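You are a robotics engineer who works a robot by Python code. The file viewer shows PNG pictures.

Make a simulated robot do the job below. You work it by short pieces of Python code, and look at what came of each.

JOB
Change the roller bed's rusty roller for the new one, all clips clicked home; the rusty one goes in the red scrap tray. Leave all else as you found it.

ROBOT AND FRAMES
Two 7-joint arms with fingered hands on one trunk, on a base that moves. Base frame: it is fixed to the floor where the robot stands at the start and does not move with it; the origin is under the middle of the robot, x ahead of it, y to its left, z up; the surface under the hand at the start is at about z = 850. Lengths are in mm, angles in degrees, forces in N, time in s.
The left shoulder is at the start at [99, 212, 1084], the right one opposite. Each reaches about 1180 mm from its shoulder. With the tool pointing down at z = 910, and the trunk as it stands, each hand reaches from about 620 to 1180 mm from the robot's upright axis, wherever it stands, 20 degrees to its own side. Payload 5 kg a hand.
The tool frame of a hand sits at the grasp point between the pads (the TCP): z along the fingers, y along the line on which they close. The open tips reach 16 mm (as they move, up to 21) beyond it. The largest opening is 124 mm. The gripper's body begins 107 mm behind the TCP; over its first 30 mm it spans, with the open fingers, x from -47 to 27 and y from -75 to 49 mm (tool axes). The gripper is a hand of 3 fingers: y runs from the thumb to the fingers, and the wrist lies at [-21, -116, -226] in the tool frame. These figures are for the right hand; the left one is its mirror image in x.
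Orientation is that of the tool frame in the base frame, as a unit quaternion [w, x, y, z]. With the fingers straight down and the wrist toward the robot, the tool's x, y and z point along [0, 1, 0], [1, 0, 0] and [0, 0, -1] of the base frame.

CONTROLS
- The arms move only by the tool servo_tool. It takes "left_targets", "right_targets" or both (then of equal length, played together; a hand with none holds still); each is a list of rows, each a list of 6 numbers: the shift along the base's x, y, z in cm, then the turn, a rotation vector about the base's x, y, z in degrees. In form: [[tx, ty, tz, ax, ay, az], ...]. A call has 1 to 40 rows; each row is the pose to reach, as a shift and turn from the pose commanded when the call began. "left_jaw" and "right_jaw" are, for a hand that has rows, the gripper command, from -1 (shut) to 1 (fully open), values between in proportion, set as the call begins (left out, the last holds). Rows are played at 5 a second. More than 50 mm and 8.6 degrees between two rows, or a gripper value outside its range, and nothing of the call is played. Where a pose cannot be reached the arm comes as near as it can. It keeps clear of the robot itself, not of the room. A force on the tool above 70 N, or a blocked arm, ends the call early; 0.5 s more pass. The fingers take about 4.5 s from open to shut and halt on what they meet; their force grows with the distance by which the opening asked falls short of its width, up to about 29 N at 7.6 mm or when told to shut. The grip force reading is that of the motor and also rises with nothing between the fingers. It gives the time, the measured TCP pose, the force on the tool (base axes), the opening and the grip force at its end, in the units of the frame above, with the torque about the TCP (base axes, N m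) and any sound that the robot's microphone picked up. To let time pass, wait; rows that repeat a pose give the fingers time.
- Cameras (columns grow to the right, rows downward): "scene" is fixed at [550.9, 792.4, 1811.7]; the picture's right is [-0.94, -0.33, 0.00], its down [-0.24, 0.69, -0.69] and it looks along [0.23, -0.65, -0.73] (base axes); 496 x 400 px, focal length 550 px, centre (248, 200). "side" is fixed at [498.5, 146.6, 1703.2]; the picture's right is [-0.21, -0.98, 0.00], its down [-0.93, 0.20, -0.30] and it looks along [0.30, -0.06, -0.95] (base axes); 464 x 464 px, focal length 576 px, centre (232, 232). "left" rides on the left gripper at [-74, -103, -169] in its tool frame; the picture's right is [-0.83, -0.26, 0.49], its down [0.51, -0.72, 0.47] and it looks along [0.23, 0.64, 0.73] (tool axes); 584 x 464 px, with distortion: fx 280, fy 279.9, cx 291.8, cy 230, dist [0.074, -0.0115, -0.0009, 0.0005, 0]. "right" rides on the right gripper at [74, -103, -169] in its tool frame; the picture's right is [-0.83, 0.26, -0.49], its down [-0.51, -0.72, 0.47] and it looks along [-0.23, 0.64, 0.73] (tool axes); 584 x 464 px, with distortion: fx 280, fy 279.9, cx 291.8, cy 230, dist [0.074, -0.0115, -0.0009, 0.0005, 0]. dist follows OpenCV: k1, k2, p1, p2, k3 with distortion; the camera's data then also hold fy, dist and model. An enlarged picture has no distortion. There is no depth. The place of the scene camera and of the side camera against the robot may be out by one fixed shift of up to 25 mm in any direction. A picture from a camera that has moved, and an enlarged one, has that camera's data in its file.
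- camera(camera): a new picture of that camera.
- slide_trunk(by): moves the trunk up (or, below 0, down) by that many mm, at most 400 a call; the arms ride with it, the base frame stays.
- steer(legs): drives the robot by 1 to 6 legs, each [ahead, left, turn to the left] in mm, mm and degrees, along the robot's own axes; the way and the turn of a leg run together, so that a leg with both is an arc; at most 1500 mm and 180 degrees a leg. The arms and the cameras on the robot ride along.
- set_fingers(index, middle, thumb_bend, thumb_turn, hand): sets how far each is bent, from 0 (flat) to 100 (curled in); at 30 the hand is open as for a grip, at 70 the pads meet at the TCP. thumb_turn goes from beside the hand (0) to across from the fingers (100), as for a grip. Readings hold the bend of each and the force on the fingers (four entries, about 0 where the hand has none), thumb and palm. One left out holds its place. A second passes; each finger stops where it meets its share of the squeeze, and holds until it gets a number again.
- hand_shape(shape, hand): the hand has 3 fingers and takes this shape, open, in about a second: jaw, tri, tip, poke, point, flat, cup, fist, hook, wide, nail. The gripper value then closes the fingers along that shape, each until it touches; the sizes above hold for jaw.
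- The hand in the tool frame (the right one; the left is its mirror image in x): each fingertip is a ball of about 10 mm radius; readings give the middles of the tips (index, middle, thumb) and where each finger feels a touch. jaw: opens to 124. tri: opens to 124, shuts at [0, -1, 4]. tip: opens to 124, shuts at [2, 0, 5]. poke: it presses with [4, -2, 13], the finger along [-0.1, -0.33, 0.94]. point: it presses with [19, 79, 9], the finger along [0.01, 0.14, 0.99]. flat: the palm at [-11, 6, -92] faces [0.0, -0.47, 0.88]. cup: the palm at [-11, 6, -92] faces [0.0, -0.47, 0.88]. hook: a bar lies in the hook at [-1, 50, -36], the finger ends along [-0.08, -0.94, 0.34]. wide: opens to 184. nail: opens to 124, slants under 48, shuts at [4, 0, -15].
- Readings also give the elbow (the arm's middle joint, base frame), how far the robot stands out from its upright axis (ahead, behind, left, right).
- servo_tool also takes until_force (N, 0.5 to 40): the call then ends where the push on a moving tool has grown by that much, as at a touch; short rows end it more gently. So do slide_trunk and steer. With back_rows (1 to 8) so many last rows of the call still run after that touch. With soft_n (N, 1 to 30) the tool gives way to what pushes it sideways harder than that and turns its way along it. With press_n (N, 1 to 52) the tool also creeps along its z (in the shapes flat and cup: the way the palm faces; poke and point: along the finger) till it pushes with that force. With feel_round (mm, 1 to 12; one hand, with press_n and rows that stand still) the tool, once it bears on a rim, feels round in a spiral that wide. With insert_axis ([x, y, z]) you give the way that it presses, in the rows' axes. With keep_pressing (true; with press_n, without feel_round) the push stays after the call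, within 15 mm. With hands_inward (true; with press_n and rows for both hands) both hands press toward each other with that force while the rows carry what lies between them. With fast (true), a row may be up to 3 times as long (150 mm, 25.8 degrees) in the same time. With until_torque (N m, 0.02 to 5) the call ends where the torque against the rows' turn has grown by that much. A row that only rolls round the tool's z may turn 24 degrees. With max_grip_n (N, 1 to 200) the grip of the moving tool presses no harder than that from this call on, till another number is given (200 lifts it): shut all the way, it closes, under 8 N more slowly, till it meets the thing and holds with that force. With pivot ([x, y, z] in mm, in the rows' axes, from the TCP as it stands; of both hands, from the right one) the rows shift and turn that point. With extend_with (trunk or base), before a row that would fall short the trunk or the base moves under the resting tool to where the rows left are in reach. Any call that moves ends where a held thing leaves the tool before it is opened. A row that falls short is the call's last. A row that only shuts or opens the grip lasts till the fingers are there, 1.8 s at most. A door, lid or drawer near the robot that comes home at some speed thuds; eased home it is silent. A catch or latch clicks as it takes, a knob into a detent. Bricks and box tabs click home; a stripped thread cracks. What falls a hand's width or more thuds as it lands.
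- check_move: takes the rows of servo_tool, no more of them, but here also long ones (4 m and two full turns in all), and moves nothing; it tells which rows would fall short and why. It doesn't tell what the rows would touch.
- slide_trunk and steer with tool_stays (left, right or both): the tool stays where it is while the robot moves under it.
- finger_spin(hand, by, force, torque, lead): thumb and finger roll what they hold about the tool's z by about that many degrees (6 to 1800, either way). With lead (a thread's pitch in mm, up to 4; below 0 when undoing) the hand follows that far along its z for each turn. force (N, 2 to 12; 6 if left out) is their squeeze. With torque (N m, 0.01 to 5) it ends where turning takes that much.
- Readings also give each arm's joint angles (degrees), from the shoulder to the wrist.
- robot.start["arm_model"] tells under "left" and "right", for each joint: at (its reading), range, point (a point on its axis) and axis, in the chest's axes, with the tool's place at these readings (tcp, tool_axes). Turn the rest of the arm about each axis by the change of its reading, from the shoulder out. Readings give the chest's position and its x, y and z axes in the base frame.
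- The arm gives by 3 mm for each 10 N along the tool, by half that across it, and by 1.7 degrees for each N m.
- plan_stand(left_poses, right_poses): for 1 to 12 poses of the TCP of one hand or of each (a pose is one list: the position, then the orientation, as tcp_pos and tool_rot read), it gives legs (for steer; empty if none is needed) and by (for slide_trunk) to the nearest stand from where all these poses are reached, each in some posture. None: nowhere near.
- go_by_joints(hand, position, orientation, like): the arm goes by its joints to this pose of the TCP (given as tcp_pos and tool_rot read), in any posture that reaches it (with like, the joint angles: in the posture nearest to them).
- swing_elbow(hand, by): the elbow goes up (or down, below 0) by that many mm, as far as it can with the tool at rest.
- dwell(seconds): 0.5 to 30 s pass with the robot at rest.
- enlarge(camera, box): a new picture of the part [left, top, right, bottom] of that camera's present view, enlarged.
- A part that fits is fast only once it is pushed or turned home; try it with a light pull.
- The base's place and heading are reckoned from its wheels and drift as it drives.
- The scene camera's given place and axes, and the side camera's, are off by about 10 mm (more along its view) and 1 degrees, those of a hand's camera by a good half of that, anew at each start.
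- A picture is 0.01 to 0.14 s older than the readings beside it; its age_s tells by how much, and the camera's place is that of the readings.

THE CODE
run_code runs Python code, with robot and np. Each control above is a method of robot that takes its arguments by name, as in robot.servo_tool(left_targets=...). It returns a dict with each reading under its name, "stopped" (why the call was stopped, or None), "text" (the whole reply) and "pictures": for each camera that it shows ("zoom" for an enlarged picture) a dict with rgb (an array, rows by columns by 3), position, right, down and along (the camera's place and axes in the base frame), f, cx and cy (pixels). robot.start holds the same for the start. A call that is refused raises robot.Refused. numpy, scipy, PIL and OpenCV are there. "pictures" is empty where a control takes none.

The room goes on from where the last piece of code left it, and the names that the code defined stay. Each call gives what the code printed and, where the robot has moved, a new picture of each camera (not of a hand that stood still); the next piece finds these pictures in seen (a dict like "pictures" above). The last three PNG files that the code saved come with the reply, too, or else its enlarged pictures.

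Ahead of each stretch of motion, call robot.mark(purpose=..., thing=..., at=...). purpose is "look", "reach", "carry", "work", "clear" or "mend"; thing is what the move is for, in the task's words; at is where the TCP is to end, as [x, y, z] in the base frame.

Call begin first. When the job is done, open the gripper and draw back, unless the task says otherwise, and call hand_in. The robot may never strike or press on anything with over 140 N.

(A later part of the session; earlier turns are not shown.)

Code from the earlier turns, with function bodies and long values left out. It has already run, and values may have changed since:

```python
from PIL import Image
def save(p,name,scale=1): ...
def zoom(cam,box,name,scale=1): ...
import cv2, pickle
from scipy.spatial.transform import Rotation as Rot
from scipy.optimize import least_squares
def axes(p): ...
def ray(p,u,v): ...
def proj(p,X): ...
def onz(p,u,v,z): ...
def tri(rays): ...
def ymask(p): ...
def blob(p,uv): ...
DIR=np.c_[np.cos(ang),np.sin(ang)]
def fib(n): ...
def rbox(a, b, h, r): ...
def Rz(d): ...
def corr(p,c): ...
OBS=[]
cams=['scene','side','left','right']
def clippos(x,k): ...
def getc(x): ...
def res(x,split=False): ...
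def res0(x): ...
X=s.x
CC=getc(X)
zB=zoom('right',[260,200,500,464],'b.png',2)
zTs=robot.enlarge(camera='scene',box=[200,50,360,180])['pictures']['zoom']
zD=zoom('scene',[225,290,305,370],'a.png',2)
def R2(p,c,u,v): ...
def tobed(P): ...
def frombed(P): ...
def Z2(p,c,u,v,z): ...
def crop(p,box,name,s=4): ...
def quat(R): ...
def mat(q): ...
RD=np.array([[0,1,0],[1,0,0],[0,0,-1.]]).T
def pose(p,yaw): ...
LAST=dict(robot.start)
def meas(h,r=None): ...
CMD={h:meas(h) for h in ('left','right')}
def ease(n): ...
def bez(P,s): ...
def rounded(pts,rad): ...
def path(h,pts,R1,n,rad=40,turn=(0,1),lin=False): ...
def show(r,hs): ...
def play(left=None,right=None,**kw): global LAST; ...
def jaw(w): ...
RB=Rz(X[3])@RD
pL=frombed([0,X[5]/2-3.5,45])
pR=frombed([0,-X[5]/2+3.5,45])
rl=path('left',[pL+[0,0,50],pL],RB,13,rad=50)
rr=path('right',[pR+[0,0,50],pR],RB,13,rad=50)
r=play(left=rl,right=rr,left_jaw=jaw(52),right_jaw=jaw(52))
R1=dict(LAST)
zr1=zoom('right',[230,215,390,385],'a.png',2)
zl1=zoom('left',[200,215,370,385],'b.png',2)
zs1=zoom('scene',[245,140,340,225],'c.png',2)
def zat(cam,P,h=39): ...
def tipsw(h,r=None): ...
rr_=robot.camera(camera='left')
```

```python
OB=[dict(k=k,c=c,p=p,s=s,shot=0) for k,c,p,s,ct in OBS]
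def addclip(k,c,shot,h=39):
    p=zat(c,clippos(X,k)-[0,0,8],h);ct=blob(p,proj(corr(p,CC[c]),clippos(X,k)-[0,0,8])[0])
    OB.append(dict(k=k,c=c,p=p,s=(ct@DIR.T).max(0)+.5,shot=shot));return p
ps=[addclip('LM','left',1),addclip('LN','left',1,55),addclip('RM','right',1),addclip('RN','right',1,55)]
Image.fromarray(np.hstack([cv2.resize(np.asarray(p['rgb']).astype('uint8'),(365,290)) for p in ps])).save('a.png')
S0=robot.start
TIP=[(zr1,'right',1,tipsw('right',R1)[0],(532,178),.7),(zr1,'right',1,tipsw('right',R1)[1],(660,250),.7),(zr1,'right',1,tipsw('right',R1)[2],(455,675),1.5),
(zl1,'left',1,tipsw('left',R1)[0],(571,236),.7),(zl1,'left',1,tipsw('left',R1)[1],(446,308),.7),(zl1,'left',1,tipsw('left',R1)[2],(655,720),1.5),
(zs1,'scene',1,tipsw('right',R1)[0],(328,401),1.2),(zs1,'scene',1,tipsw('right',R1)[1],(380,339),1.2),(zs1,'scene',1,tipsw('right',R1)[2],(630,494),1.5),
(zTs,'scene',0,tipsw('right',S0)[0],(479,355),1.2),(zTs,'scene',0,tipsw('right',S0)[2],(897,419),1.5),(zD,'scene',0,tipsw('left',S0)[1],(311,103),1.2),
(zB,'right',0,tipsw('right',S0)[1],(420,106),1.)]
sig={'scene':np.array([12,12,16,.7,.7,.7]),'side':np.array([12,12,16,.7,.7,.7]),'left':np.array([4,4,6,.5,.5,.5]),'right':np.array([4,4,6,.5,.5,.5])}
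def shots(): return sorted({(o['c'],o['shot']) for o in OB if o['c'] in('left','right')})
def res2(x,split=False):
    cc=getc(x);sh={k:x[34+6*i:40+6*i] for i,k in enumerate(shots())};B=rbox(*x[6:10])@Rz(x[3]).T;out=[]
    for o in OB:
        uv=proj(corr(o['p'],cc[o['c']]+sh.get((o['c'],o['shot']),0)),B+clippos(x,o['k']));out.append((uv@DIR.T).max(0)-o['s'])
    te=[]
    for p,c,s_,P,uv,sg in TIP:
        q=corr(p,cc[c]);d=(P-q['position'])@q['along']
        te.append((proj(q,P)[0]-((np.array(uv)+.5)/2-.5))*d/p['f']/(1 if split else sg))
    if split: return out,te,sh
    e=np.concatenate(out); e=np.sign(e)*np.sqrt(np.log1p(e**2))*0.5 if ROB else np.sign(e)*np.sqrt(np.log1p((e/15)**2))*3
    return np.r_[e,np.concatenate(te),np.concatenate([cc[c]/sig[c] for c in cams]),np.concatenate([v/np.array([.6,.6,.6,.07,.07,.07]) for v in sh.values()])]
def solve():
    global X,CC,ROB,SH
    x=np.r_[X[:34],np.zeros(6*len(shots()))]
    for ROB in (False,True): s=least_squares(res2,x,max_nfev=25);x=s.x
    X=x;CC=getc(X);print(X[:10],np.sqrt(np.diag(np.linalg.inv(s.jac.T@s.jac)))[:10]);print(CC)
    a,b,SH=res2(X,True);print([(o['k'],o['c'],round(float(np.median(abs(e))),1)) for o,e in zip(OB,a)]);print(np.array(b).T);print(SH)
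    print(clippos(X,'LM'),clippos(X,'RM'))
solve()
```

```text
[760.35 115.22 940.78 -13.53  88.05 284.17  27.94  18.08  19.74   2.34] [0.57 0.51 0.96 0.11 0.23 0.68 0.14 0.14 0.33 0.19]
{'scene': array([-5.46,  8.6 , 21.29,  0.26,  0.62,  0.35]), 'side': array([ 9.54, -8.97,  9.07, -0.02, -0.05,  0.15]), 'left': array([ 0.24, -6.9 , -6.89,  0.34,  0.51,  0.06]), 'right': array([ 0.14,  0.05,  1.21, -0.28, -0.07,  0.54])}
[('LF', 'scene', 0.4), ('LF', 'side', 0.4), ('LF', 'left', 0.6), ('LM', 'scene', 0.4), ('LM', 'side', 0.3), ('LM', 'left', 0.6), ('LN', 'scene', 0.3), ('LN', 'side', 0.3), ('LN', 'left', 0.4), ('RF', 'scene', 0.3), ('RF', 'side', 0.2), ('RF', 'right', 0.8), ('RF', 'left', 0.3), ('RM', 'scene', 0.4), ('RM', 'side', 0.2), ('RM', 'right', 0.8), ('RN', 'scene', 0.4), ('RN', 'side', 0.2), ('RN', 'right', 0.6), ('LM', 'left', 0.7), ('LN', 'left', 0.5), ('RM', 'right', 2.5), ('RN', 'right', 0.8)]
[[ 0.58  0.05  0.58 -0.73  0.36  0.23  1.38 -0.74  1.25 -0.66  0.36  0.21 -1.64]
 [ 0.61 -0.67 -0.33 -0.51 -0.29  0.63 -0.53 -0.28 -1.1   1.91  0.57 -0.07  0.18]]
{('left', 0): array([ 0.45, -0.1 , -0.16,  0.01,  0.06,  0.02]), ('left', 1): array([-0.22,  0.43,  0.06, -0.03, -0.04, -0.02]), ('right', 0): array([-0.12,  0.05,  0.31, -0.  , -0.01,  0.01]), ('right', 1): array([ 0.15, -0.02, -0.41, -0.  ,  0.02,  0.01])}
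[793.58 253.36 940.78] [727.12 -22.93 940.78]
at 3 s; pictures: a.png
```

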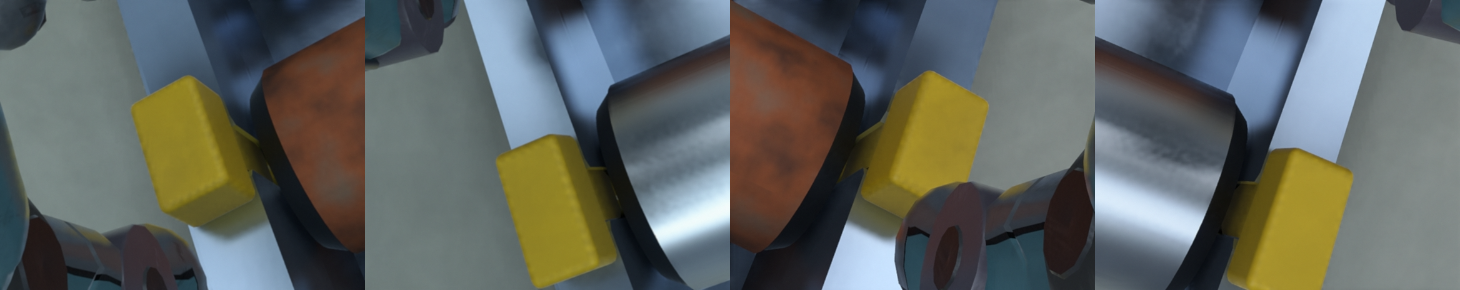

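```python
RB=Rz(X[3])@RD
for h,z in (('left',zl1),('right',zr1)):
    p,R=meas(h);p=p+axes(z)@SH[h,1][:3];CMD[h]=(0.75*p+0.25*CMD[h][0],CMD[h][1])
gL=frombed([0,X[5]/2-3.5,-1.5]);gR=frombed([0.3,-X[5]/2+3.5,-1.5])
robot.mark(purpose='reach',thing="the rusty roller's two clips",at=[float(v) for v in gR])
r=play(left=path('left',[gL+[0,0,20],gL],RB,7,rad=12),right=path('right',[gR+[0,0,20],gR],RB,7,rad=12),until_force=6)
R2_=dict(LAST)
zr2=zoom('right',[230,215,390,385],'a.png',2)
zl2=zoom('left',[200,215,370,385],'b.png',2)
zs2=zoom('scene',[245,150,340,235],'c.png',2)
```

```text
t 5.3 stopped None []
left [793.4 251.  938.3] rot [  0.14   0.18 -13.49] cmd [792.76 249.96 939.28] F [-0.6, -0.6, -1.6] T [0.0, 0.0, 0.03] w 51.3 ff 0.2 [0.1, 0.1, 0.0, 0.0, 0.1, 0.0] 
   tips [[-8.1, 36.1, 4.4], [14.6, 35.8, 4.8], [0.2, -36.9, 4.5]] j [98.4, 50.1, -42.3, 108.1, 59.8, -87.5, 29.6]
right [726.3 -19.7 936.7] rot [  0.14   0.18 -13.4 ] cmd [728.23 -19.6  939.28] F [0.2, 0.3, 0.0] T [0.0, 0.0, 0.01] w 52.4 ff 0.1 [0.0, 0.0, 0.0, 0.0, 0.0, 0.0] 
   tips [[7.7, 34.4, 5.0], [-14.7, 36.0, 5.1], [-0.1, -37.5, 2.0]] j [125.1, 32.6, -78.6, 115.4, 56.2, -101.9, 89.0]
{"left joints allow a turn about the tool's z of": [190.0, -150.0], "right joints allow a turn about the tool's z of": [110.0, -250.0]}
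at 5 s; pictures: scene, right, left, side, a.png, b.png, c.png
```

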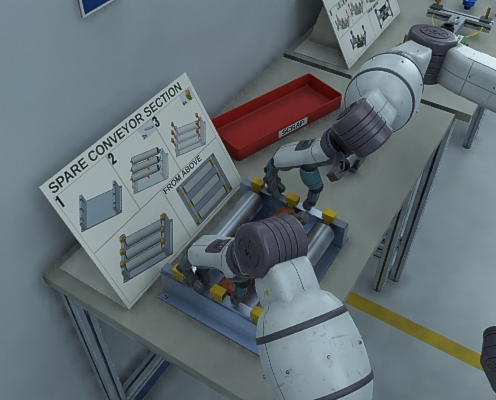

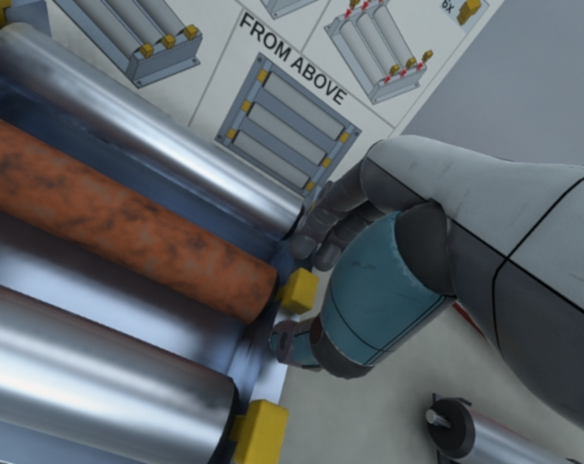

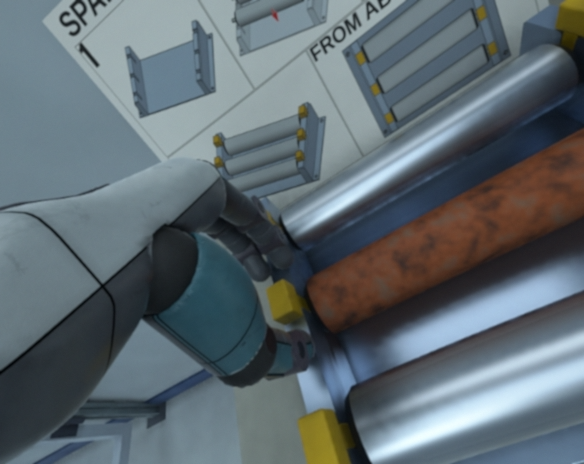

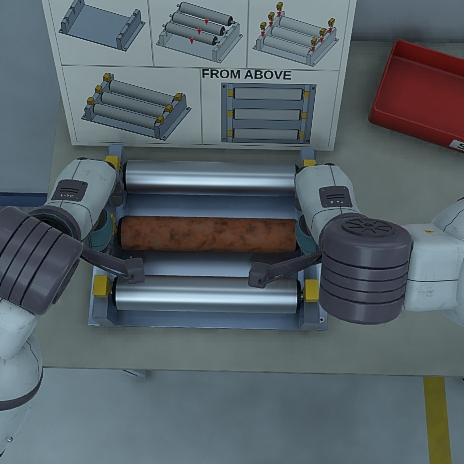

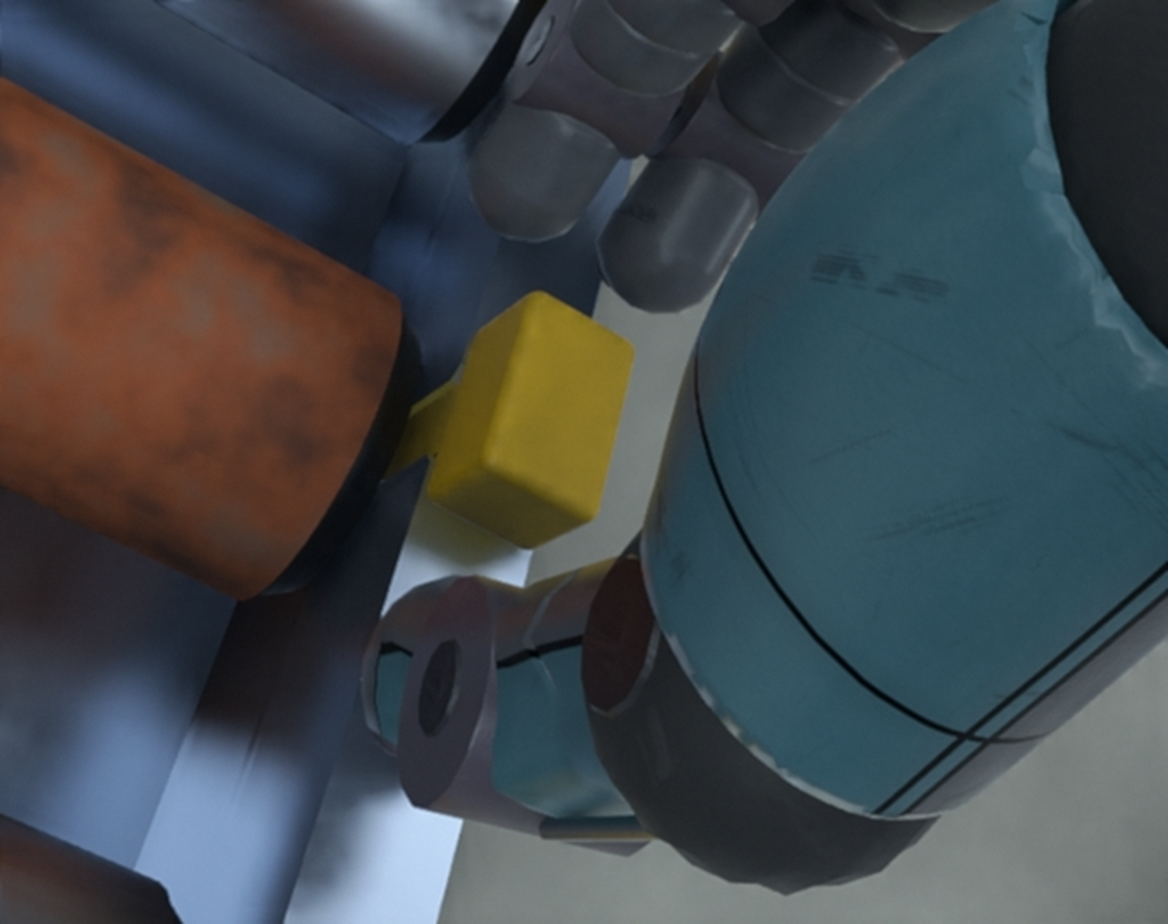

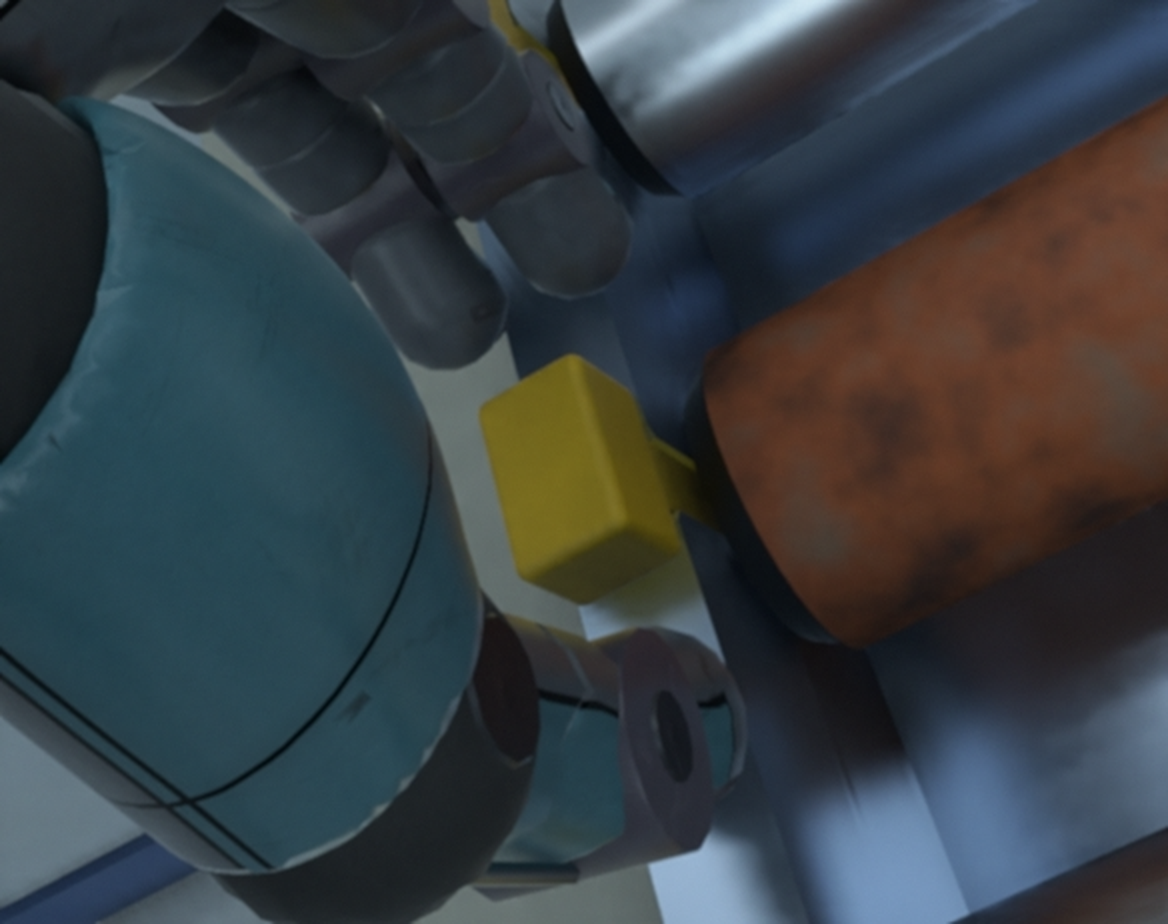

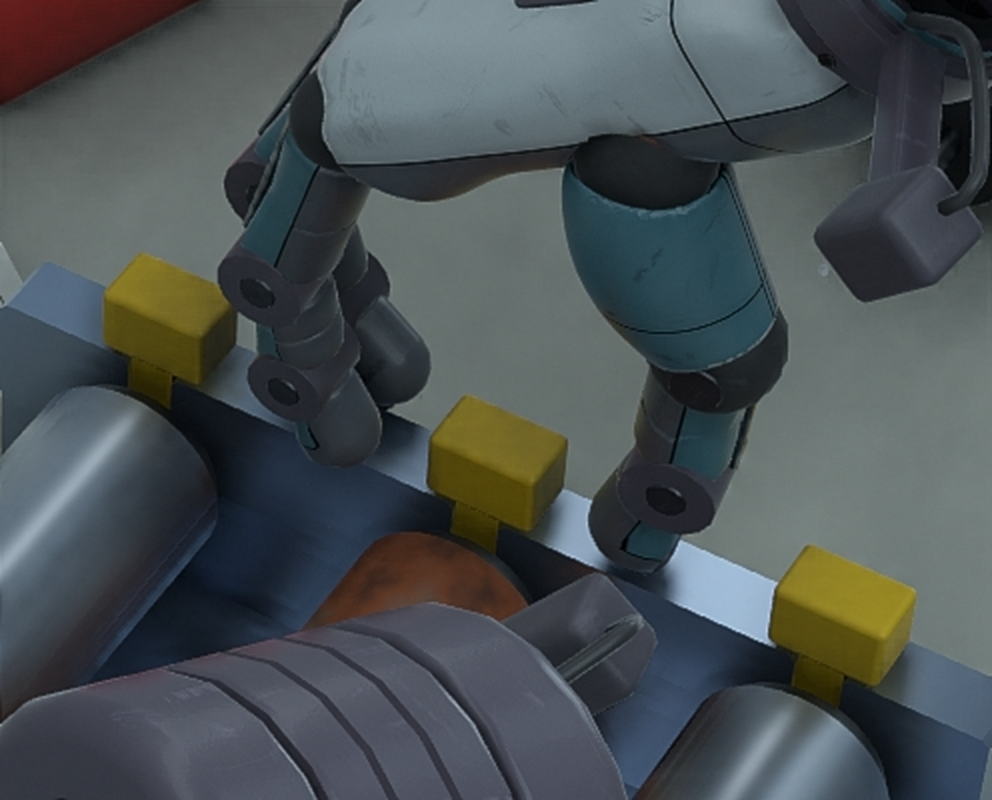

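```python
ps=[addclip('LM','left',2),addclip('RM','right',2)]
TIP+=[(zs2,'scene',2,tipsw('right',R2_)[0],(342,427),1.2),(zs2,'scene',2,tipsw('right',R2_)[1],(391,366),1.2),(zs2,'scene',2,tipsw('right',R2_)[2],(634,521),1.5)]
solve()
for h,p in zip(('left','right'),ps):
    t,R=meas(h);t=t+axes(p)@SH[h,2][:3];print(h,t,R.T@(clippos(X,h[0].upper()+'M')-t))
zs2l=zoom('scene',[170,245,270,325],'c.png',2)
zN2=zoom('right',[400,370,530,464],'b.png',2)
```

```text
[760.26 115.19 939.95 -13.59  88.14 284.42  27.97  18.12  19.54   2.3 ] [0.48 0.45 0.82 0.1  0.21 0.64 0.13 0.13 0.3  0.18]
{'scene': array([-6.2 ,  8.23, 20.65,  0.22,  0.67,  0.39]), 'side': array([ 9.3 , -8.46,  9.  , -0.  , -0.03,  0.21]), 'left': array([ 0.03, -6.58, -6.51,  0.35,  0.55,  0.11]), 'right': array([ 0.02, -0.15,  1.28, -0.37, -0.03,  0.53])}
[('LF', 'scene', 0.4), ('LF', 'side', 0.4), ('LF', 'left', 0.6), ('LM', 'scene', 0.4), ('LM', 'side', 0.3), ('LM', 'left', 0.6), ('LN', 'scene', 0.3), ('LN', 'side', 0.3), ('LN', 'left', 0.4), ('RF', 'scene', 0.3), ('RF', 'side', 0.2), ('RF', 'right', 0.8), ('RF', 'left', 0.4), ('RM', 'scene', 0.4), ('RM', 'side', 0.2), ('RM', 'right', 0.7), ('RN', 'scene', 0.4), ('RN', 'side', 0.2), ('RN', 'right', 0.6), ('LM', 'left', 0.5), ('LN', 'left', 0.5), ('RM', 'right', 2.6), ('RN', 'right', 0.8), ('LM', 'left', 0.6), ('RM', 'right', 0.7)]
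[[ 0.54  0.    0.57 -0.64  0.42  0.42  1.15 -1.    1.   -0.98 -0.01  0.39 -1.7   1.58 -0.06  1.82]
 [ 0.43 -0.86 -0.45 -0.72 -0.46  0.52 -1.   -0.76 -1.6   1.52  0.12 -0.43 -0.05  1.37  1.49  0.66]]
{('left', 0): array([ 0.59, -0.03, -0.21,  0.01,  0.06,  0.02]), ('left', 1): array([ 0.1 ,  0.43,  0.03, -0.03, -0.02, -0.03]), ('left', 2): array([-0.59,  0.23,  0.04, -0.01, -0.03,  0.01]), ('right', 0): array([-0.28,  0.18,  0.29, -0.01, -0.02,  0.  ]), ('right', 1): array([-0.13,  0.25, -0.22, -0.02,  0.  ,  0.02]), ('right', 2): array([ 0.53, -0.03, -0.21, -0.  ,  0.03, -0.  ])}
[793.67 253.42 939.95] [726.85 -23.04 939.95]
left [793.55 251.6  938.46] [ 1.8  -0.32 -1.49]
right [726.24 -20.07 937.13] [-2.74  1.27 -2.84]
at 5 s; pictures: c.png, b.png
```

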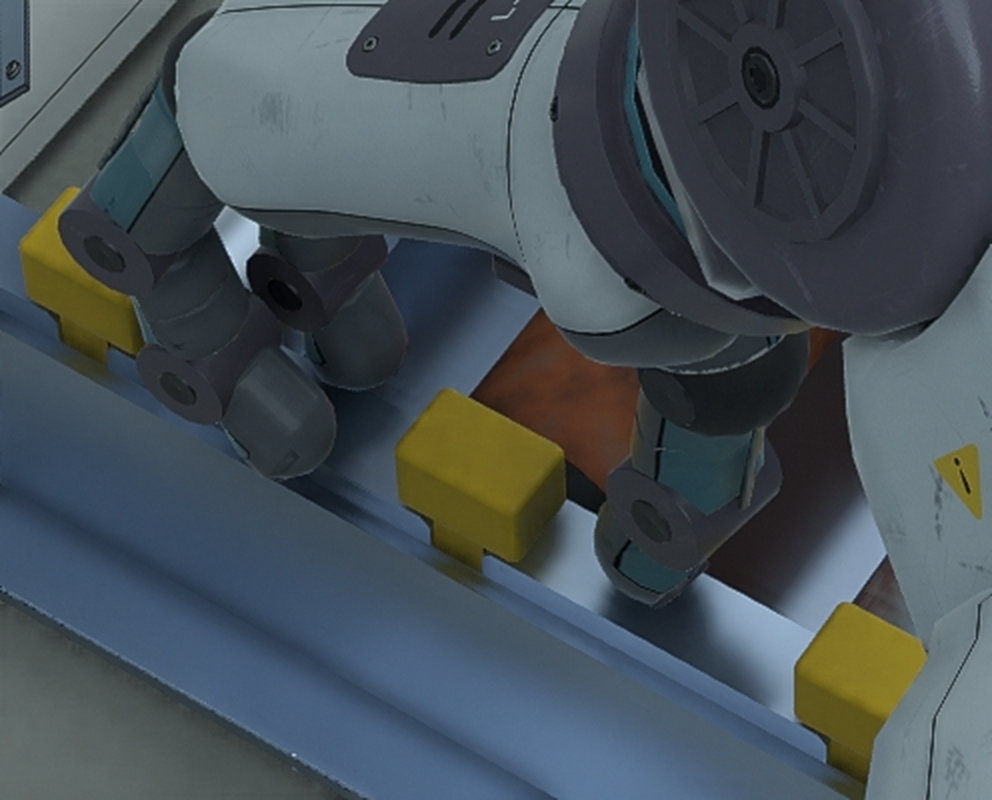

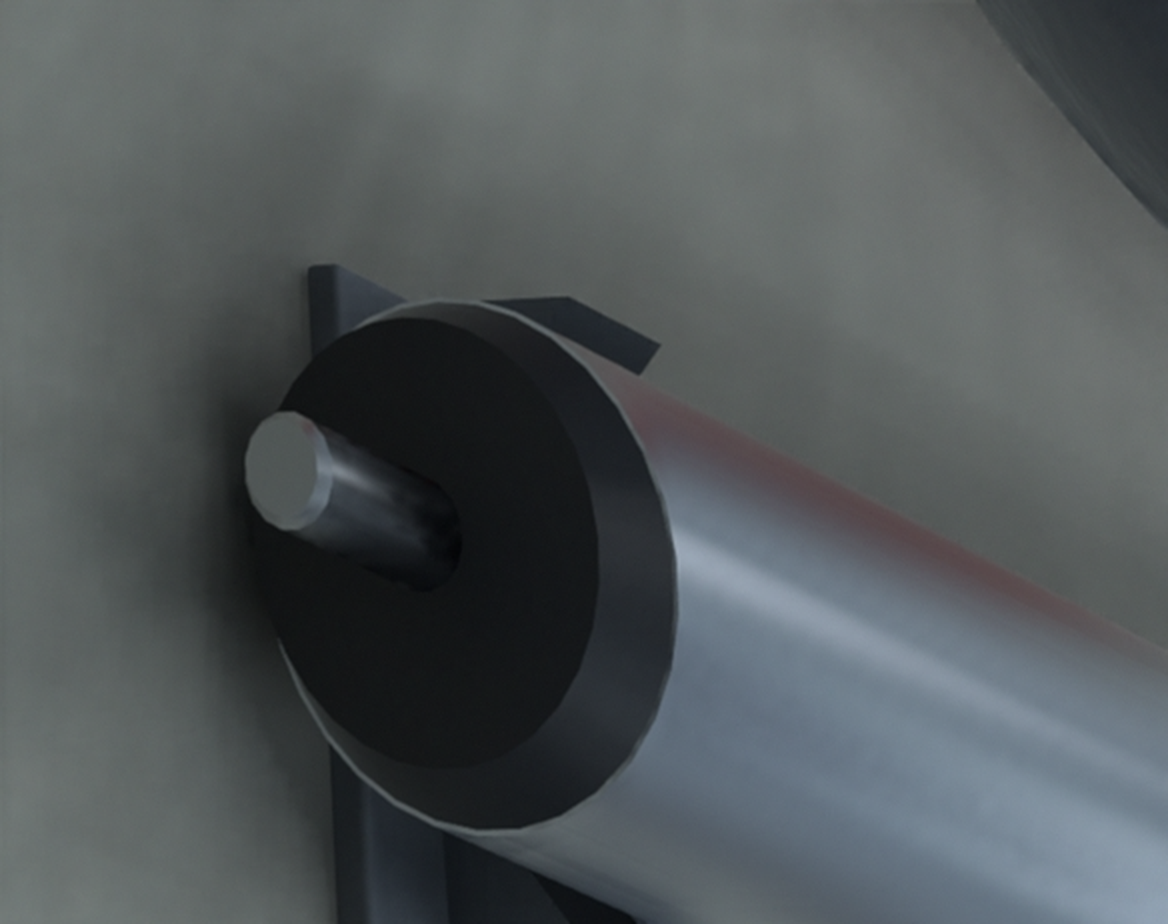

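```python
EX,EY,EZ=Rz(X[3]).T
CMD['left']=(np.array([793.4,251.2,938.6]),CMD['left'][1]);CMD['right']=(np.array([726.6,-20.0,937.6]),CMD['right'][1])
gL=CMD['left'][0]-1.2*EY-0.8*EZ;gR=CMD['right'][0]+1.5*EX+0.5*EY
robot.mark(purpose='reach',thing="the rusty roller's two clips",at=[float(v) for v in gR])
rl=path('left',[gL],None,1);rr=path('right',[gR],None,1)
r=play(left=rl*6,right=rr*6,left_jaw=-1,right_jaw=-1,max_grip_n=24)
print(r['text'])
R3=dict(LAST)
zr3=zoom('right',[230,215,390,385],'a.png',2)
zl3=zoom('left',[200,215,370,385],'b.png',2)
zs3=zoom('scene',[170,170,340,325],'c.png',2)
```

```text
t 7.0 stopped None []
left [795.7 248.9 938.3] rot [  0.14   0.18 -13.49] cmd [793.12 250.03 937.8 ] F [1.8, 0.6, 0.2] T [-0.03, -0.04, 0.0] w 21.6 ff 21.7 [10.3, 4.6, 0.1, 0.0, 14.8, 0.0] 
   tips [[-8.8, 18.3, 4.9], [16.5, 19.7, 5.4], [0.4, -23.2, 2.5]] j [98.4, 49.9, -42.3, 108.1, 59.7, -87.5, 29.7]
right [729.  -19.3 937.9] rot [  0.14   0.18 -13.4 ] cmd [728.18 -19.87 937.6 ] F [-0.2, 0.6, 0.4] T [-0.01, 0.02, -0.01] w 27.2 ff 12.1 [0.4, 0.2, 0.1, 0.1, 1.9, 0.0] 
   tips [[8.0, 20.3, 4.4], [-15.7, 22.1, 5.5], [-0.3, -25.1, 2.4]] j [125.2, 32.5, -78.6, 115.1, 56.2, -101.8, 88.8]
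{'left_mean force': [0.62, -0.13, 0.85], 'left_touch': [[-4.5, 12.7, 5.4], [12.9, 12.8, 4.8], [0.1, -15.4, 3.9]], 'right_mean force': [0.17, -0.12, 0.42], 'right_touch': [None, None, [3.1, -23.3, 9.9]], "left joints allow a turn about the tool's z of": [190.0, -150.0], "right joints allow a turn about the tool's z of": [110.0, -250.0]}
t: 7.0
left_tcp_pos: [795.7, 248.9, 938.3]
left_tool_rot: [-0.002, 0.785, 0.619, 0.0]
left_force: [1.8, 0.6, 0.2]
left_mean force: [0.62, -0.13, 0.85]
left_torque: [-0.03, -0.04, 0.0]
left_gripper_width: 21.6
left_finger_force: 21.7
left_shape: jaw
left_bend: [64.0, 63.0, 62.0, 100.0]
left_finger forces: [10.3, 4.6, 0.1, 0.0, 14.8, 0.0]
left_fingertips: [[-8.8, 18.3, 4.9], [16.5, 19.7, 5.4], [0.4, -23.2, 2.5]]
left_touch: [[-4.5, 12.7, 5.4], [12.9, 12.8, 4.8], [0.1, -15.4, 3.9]]
left_joint angles: [98.4, 49.9, -42.3, 108.1, 59.7, -87.5, 29.7]
left_elbow: [400.3, 562.8, 955.1]
right_tcp_pos: [729.0, -19.3, 937.9]
right_tool_rot: [-0.002, 0.785, 0.62, 0.0]
right_force: [-0.2, 0.6, 0.4]
right_mean force: [0.17, -0.12, 0.42]
right_torque: [-0.01, 0.02, -0.01]
right_gripper_width: 27.2
right_finger_force: 12.1
right_shape: jaw
right_bend: [63.0, 62.0, 60.0, 100.0]
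right_finger forces: [0.4, 0.2, 0.1, 0.1, 1.9, 0.0]
right_fingertips: [[8.0, 20.3, 4.4], [-15.7, 22.1, 5.5], [-0.3, -25.1, 2.4]]
right_touch: [-, -, [3.1, -23.3, 9.9]]
right_joint angles: [125.2, 32.5, -78.6, 115.1, 56.2, -101.8, 88.8]
right_elbow: [522.9, -436.9, 1086.5]
left joints allow a turn about the tool's z of: [190.0, -150.0]
right joints allow a turn about the tool's z of: [110.0, -250.0]
trunk travel left (down, up): [-273.0, 290.0]
robot x, y, heading: [-2.2, -2.6, 0.2]
stands out: [868.0, 297.0, 659.0, 520.0]
chest position: [83.1, 0.2, 1096.2]
chest axes: [[0.8063, 0.0, -0.5915], [0.0001, 1.0, 0.0001], [0.5915, -0.0001, 0.8063]]
at 7 s; pictures: scene, right, left, side, a.png, b.png, c.png
```

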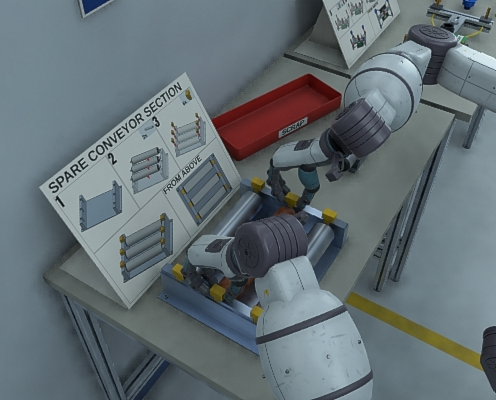

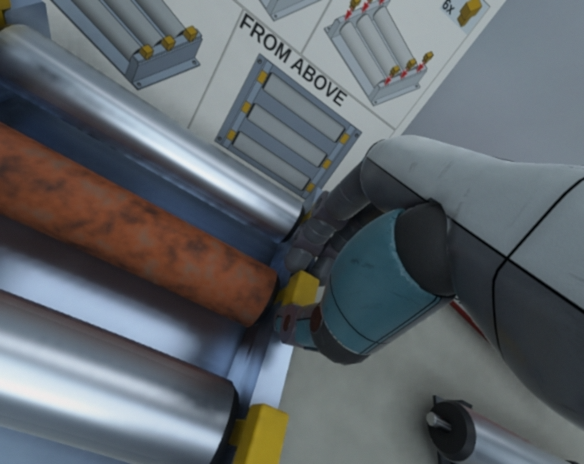

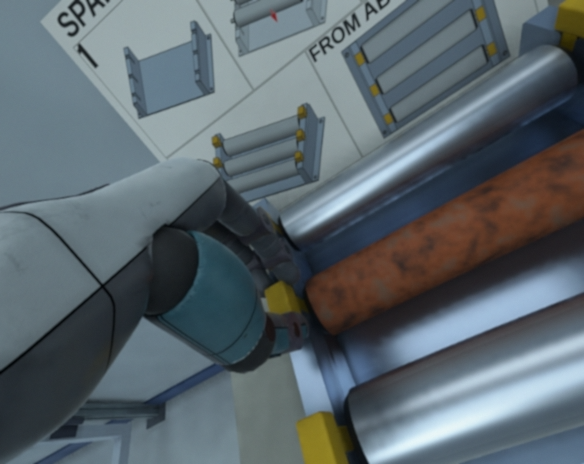

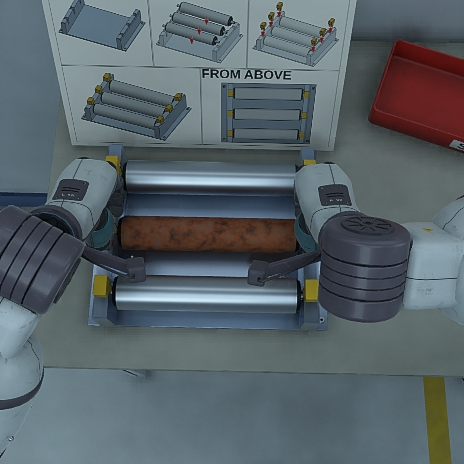

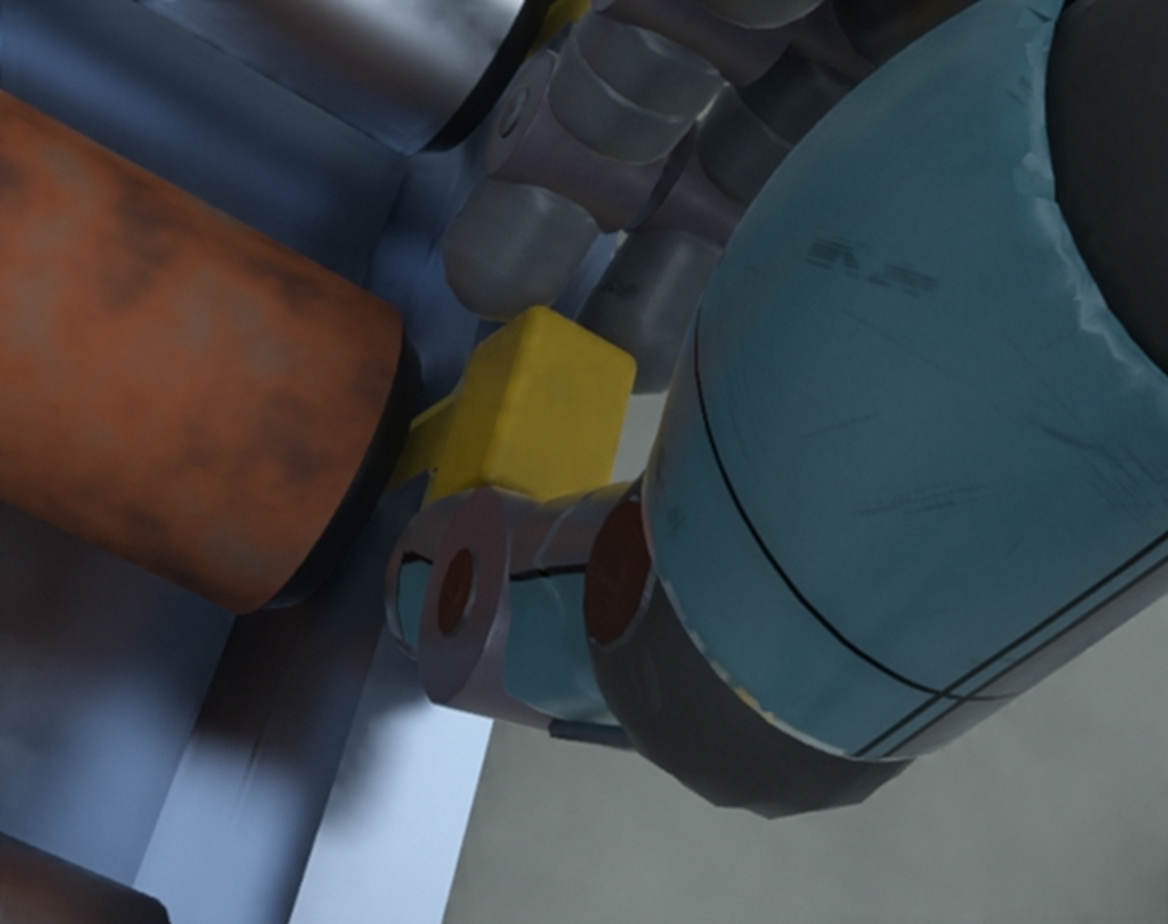

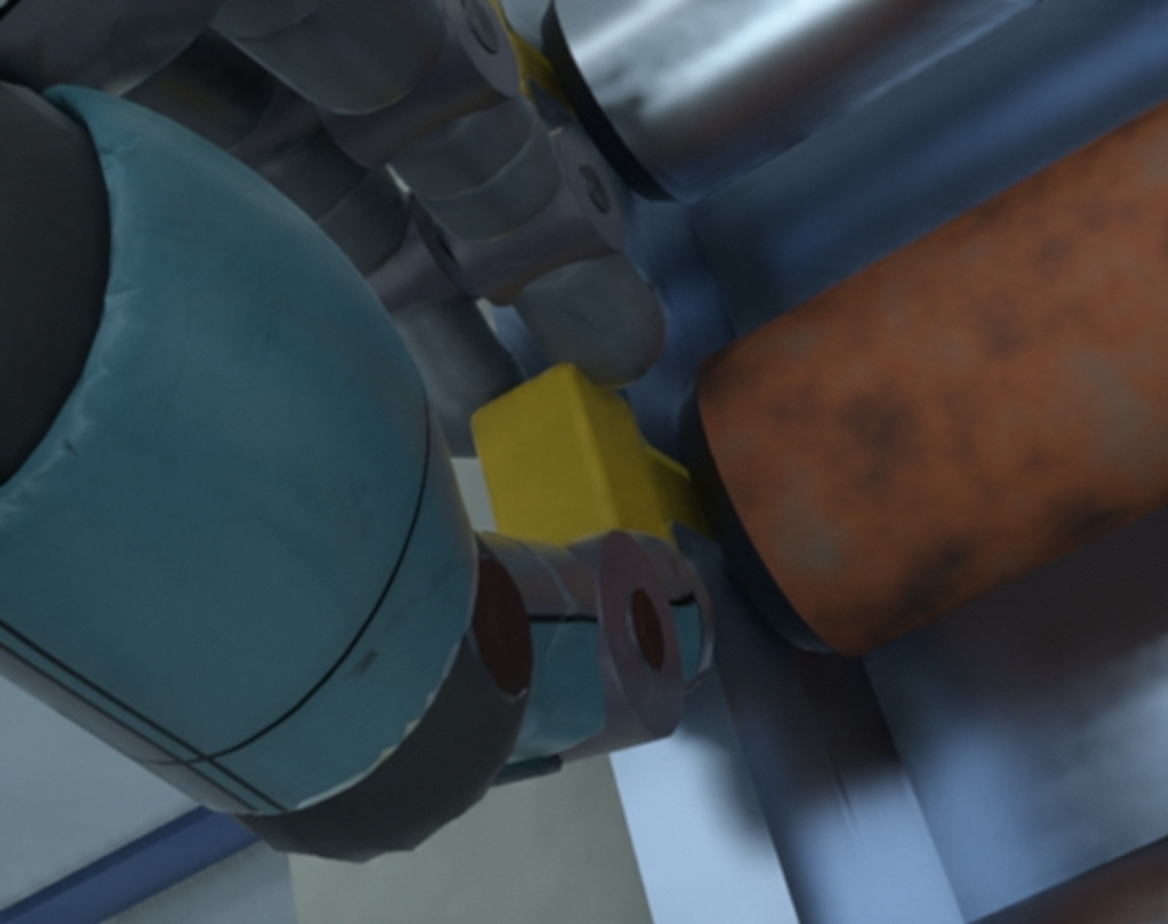

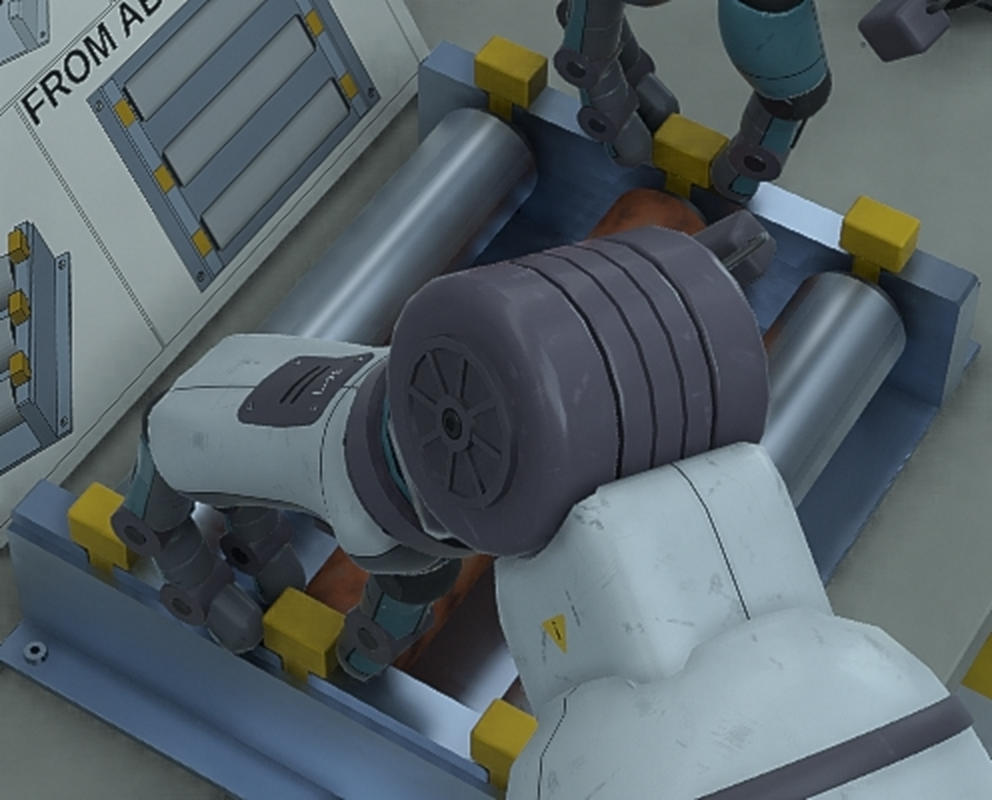

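```python
gR=CMD['right'][0]+1.2*EZ+0.4*EX
robot.mark(purpose='reach',thing="the right clip",at=[float(v) for v in gR])
r=play(right=path('right',[gR],None,1)*3,right_jaw=-1,max_grip_n=24)
print(r['left_finger forces'],r['left_force'],r['left_tcp_pos'])
R3=dict(LAST)
zr3=zoom('right',[230,215,390,385],'a.png',2)
```

```text
t 8.0 stopped None []
right [729.1 -18.9 938. ] rot [  0.14   0.18 -13.4 ] cmd [728.56 -19.96 938.8 ] F [-1.2, 1.9, -2.9] T [-0.02, -0.02, 0.08] w 23.2 ff 24.4 [12.2, 6.8, 0.0, 0.0, 19.5, 0.0] 
   tips [[7.7, 17.6, 4.0], [-15.7, 20.7, 3.7], [0.0, -23.1, 2.9]] j [125.2, 32.5, -78.6, 115.1, 56.1, -101.8, 88.8]
{'left_mean force': [1.67, -2.51, 0.75], 'left_touch': [[-5.4, 13.6, 5.7], [13.2, 12.8, 4.9], [0.7, -14.7, 3.4]], 'right_mean force': [-0.31, 1.31, -1.85], 'right_touch': [[5.2, 13.4, 4.4], [-13.2, 13.2, 3.5], [-0.2, -15.5, 2.5]], "right joints allow a turn about the tool's z of": [110.0, -250.0]}
[17.3, 8.2, 0.0, 0.0, 21.8, 0.1] [2.6, -2.2, 1.2] [795.9, 248.5, 938.5]
at 8 s; pictures: scene, right, side, a.png
```

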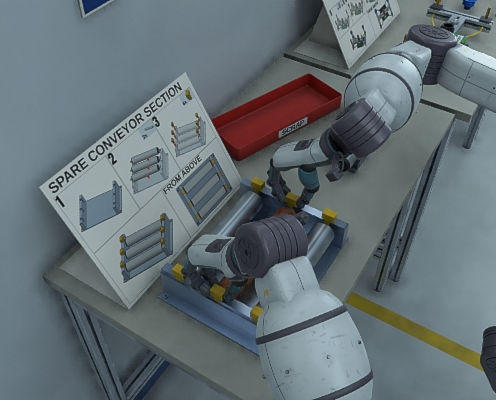

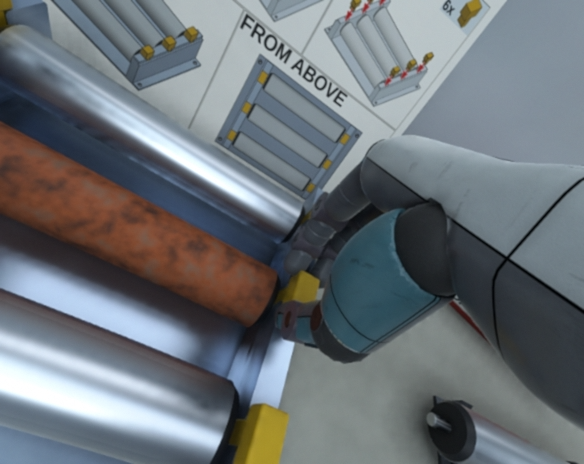

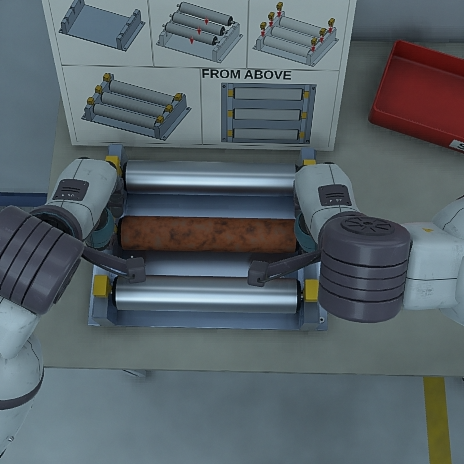

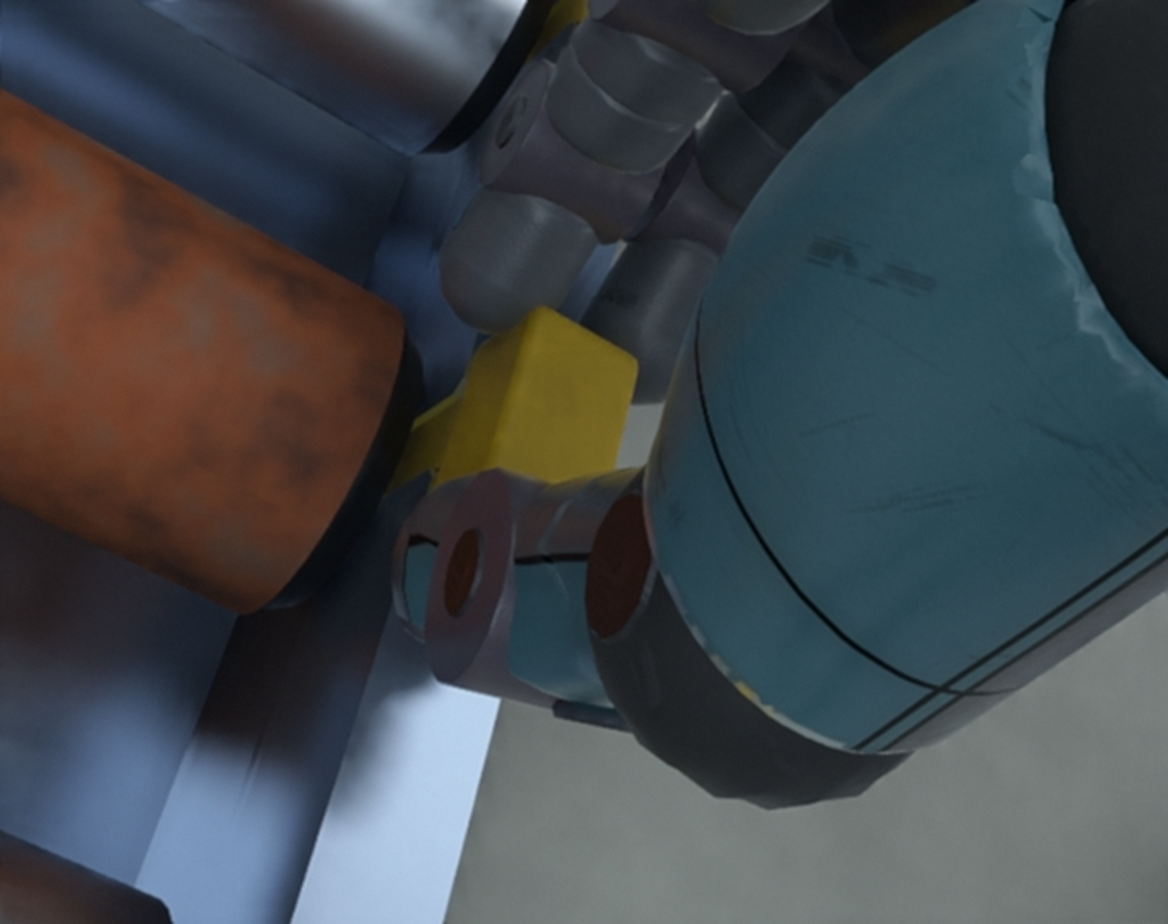

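```python
HOME={h:(CMD[h][0].copy(),CMD[h][1].copy()) for h in CMD};HOMEM={h:meas(h) for h in CMD}
zl3=robot.enlarge(camera='left',box=[200,215,370,385])['pictures']['zoom']
uL=CMD['left'][0]+45*EZ;uR=CMD['right'][0]+45*EZ
robot.mark(purpose='work',thing="the rusty roller's two clips",at=[float(v) for v in uR])
r=play(left=path('left',[uL],None,10),right=path('right',[uR],None,10),until_force=32)
R4=dict(LAST)
zr4=zoom('right',[230,215,390,385],'a.png',2)
zl4=zoom('left',[200,215,370,385],'b.png',2)
zs4=zoom('scene',[245,150,340,235],'c.png',2)
```

```text
t 10.8 stopped None []
left [795.6 248.5 981.2] rot [  0.05   0.25 -13.49] cmd [793.12 250.03 982.8 ] F [-0.2, 0.1, -0.8] T [0.04, 0.0, -0.03] w 20.3 ff 16.4 [10.7, 5.5, 0.1, 0.1, 16.5, 0.1] 
   tips [[-8.2, 17.6, 4.8], [16.2, 18.7, 5.1], [-0.5, -23.2, 2.1]] j [102.6, 48.9, -42.0, 106.7, 61.8, -90.9, 29.4]
right [729.7 -19.  985.1] rot [  0.14   0.18 -13.49] cmd [728.56 -19.96 983.8 ] F [0.4, -0.7, 0.7] T [-0.02, 0.04, 0.01] w 23.3 ff 16.1 [8.7, 5.2, 0.1, 0.0, 15.4, 0.0] 
   tips [[9.6, 19.3, 5.2], [-15.9, 20.1, 4.6], [0.0, -23.1, 2.9]] j [131.3, 32.5, -79.9, 113.8, 61.6, -101.4, 88.7]
{'left_touch': [[-4.3, 12.5, 4.6], [14.2, 12.2, 5.3], [0.1, -16.3, 2.9]], 'right_touch': [[4.0, 12.8, 3.6], [-13.8, 13.3, 3.9], [0.5, -14.7, 3.1]], "left joints allow a turn about the tool's z of": [190.0, -160.0], "right joints allow a turn about the tool's z of": [120.0, -240.0], 'heard': 'pop, pop'}
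at 11 s; pictures: scene, right, left, side, a.png, b.png, c.png
```

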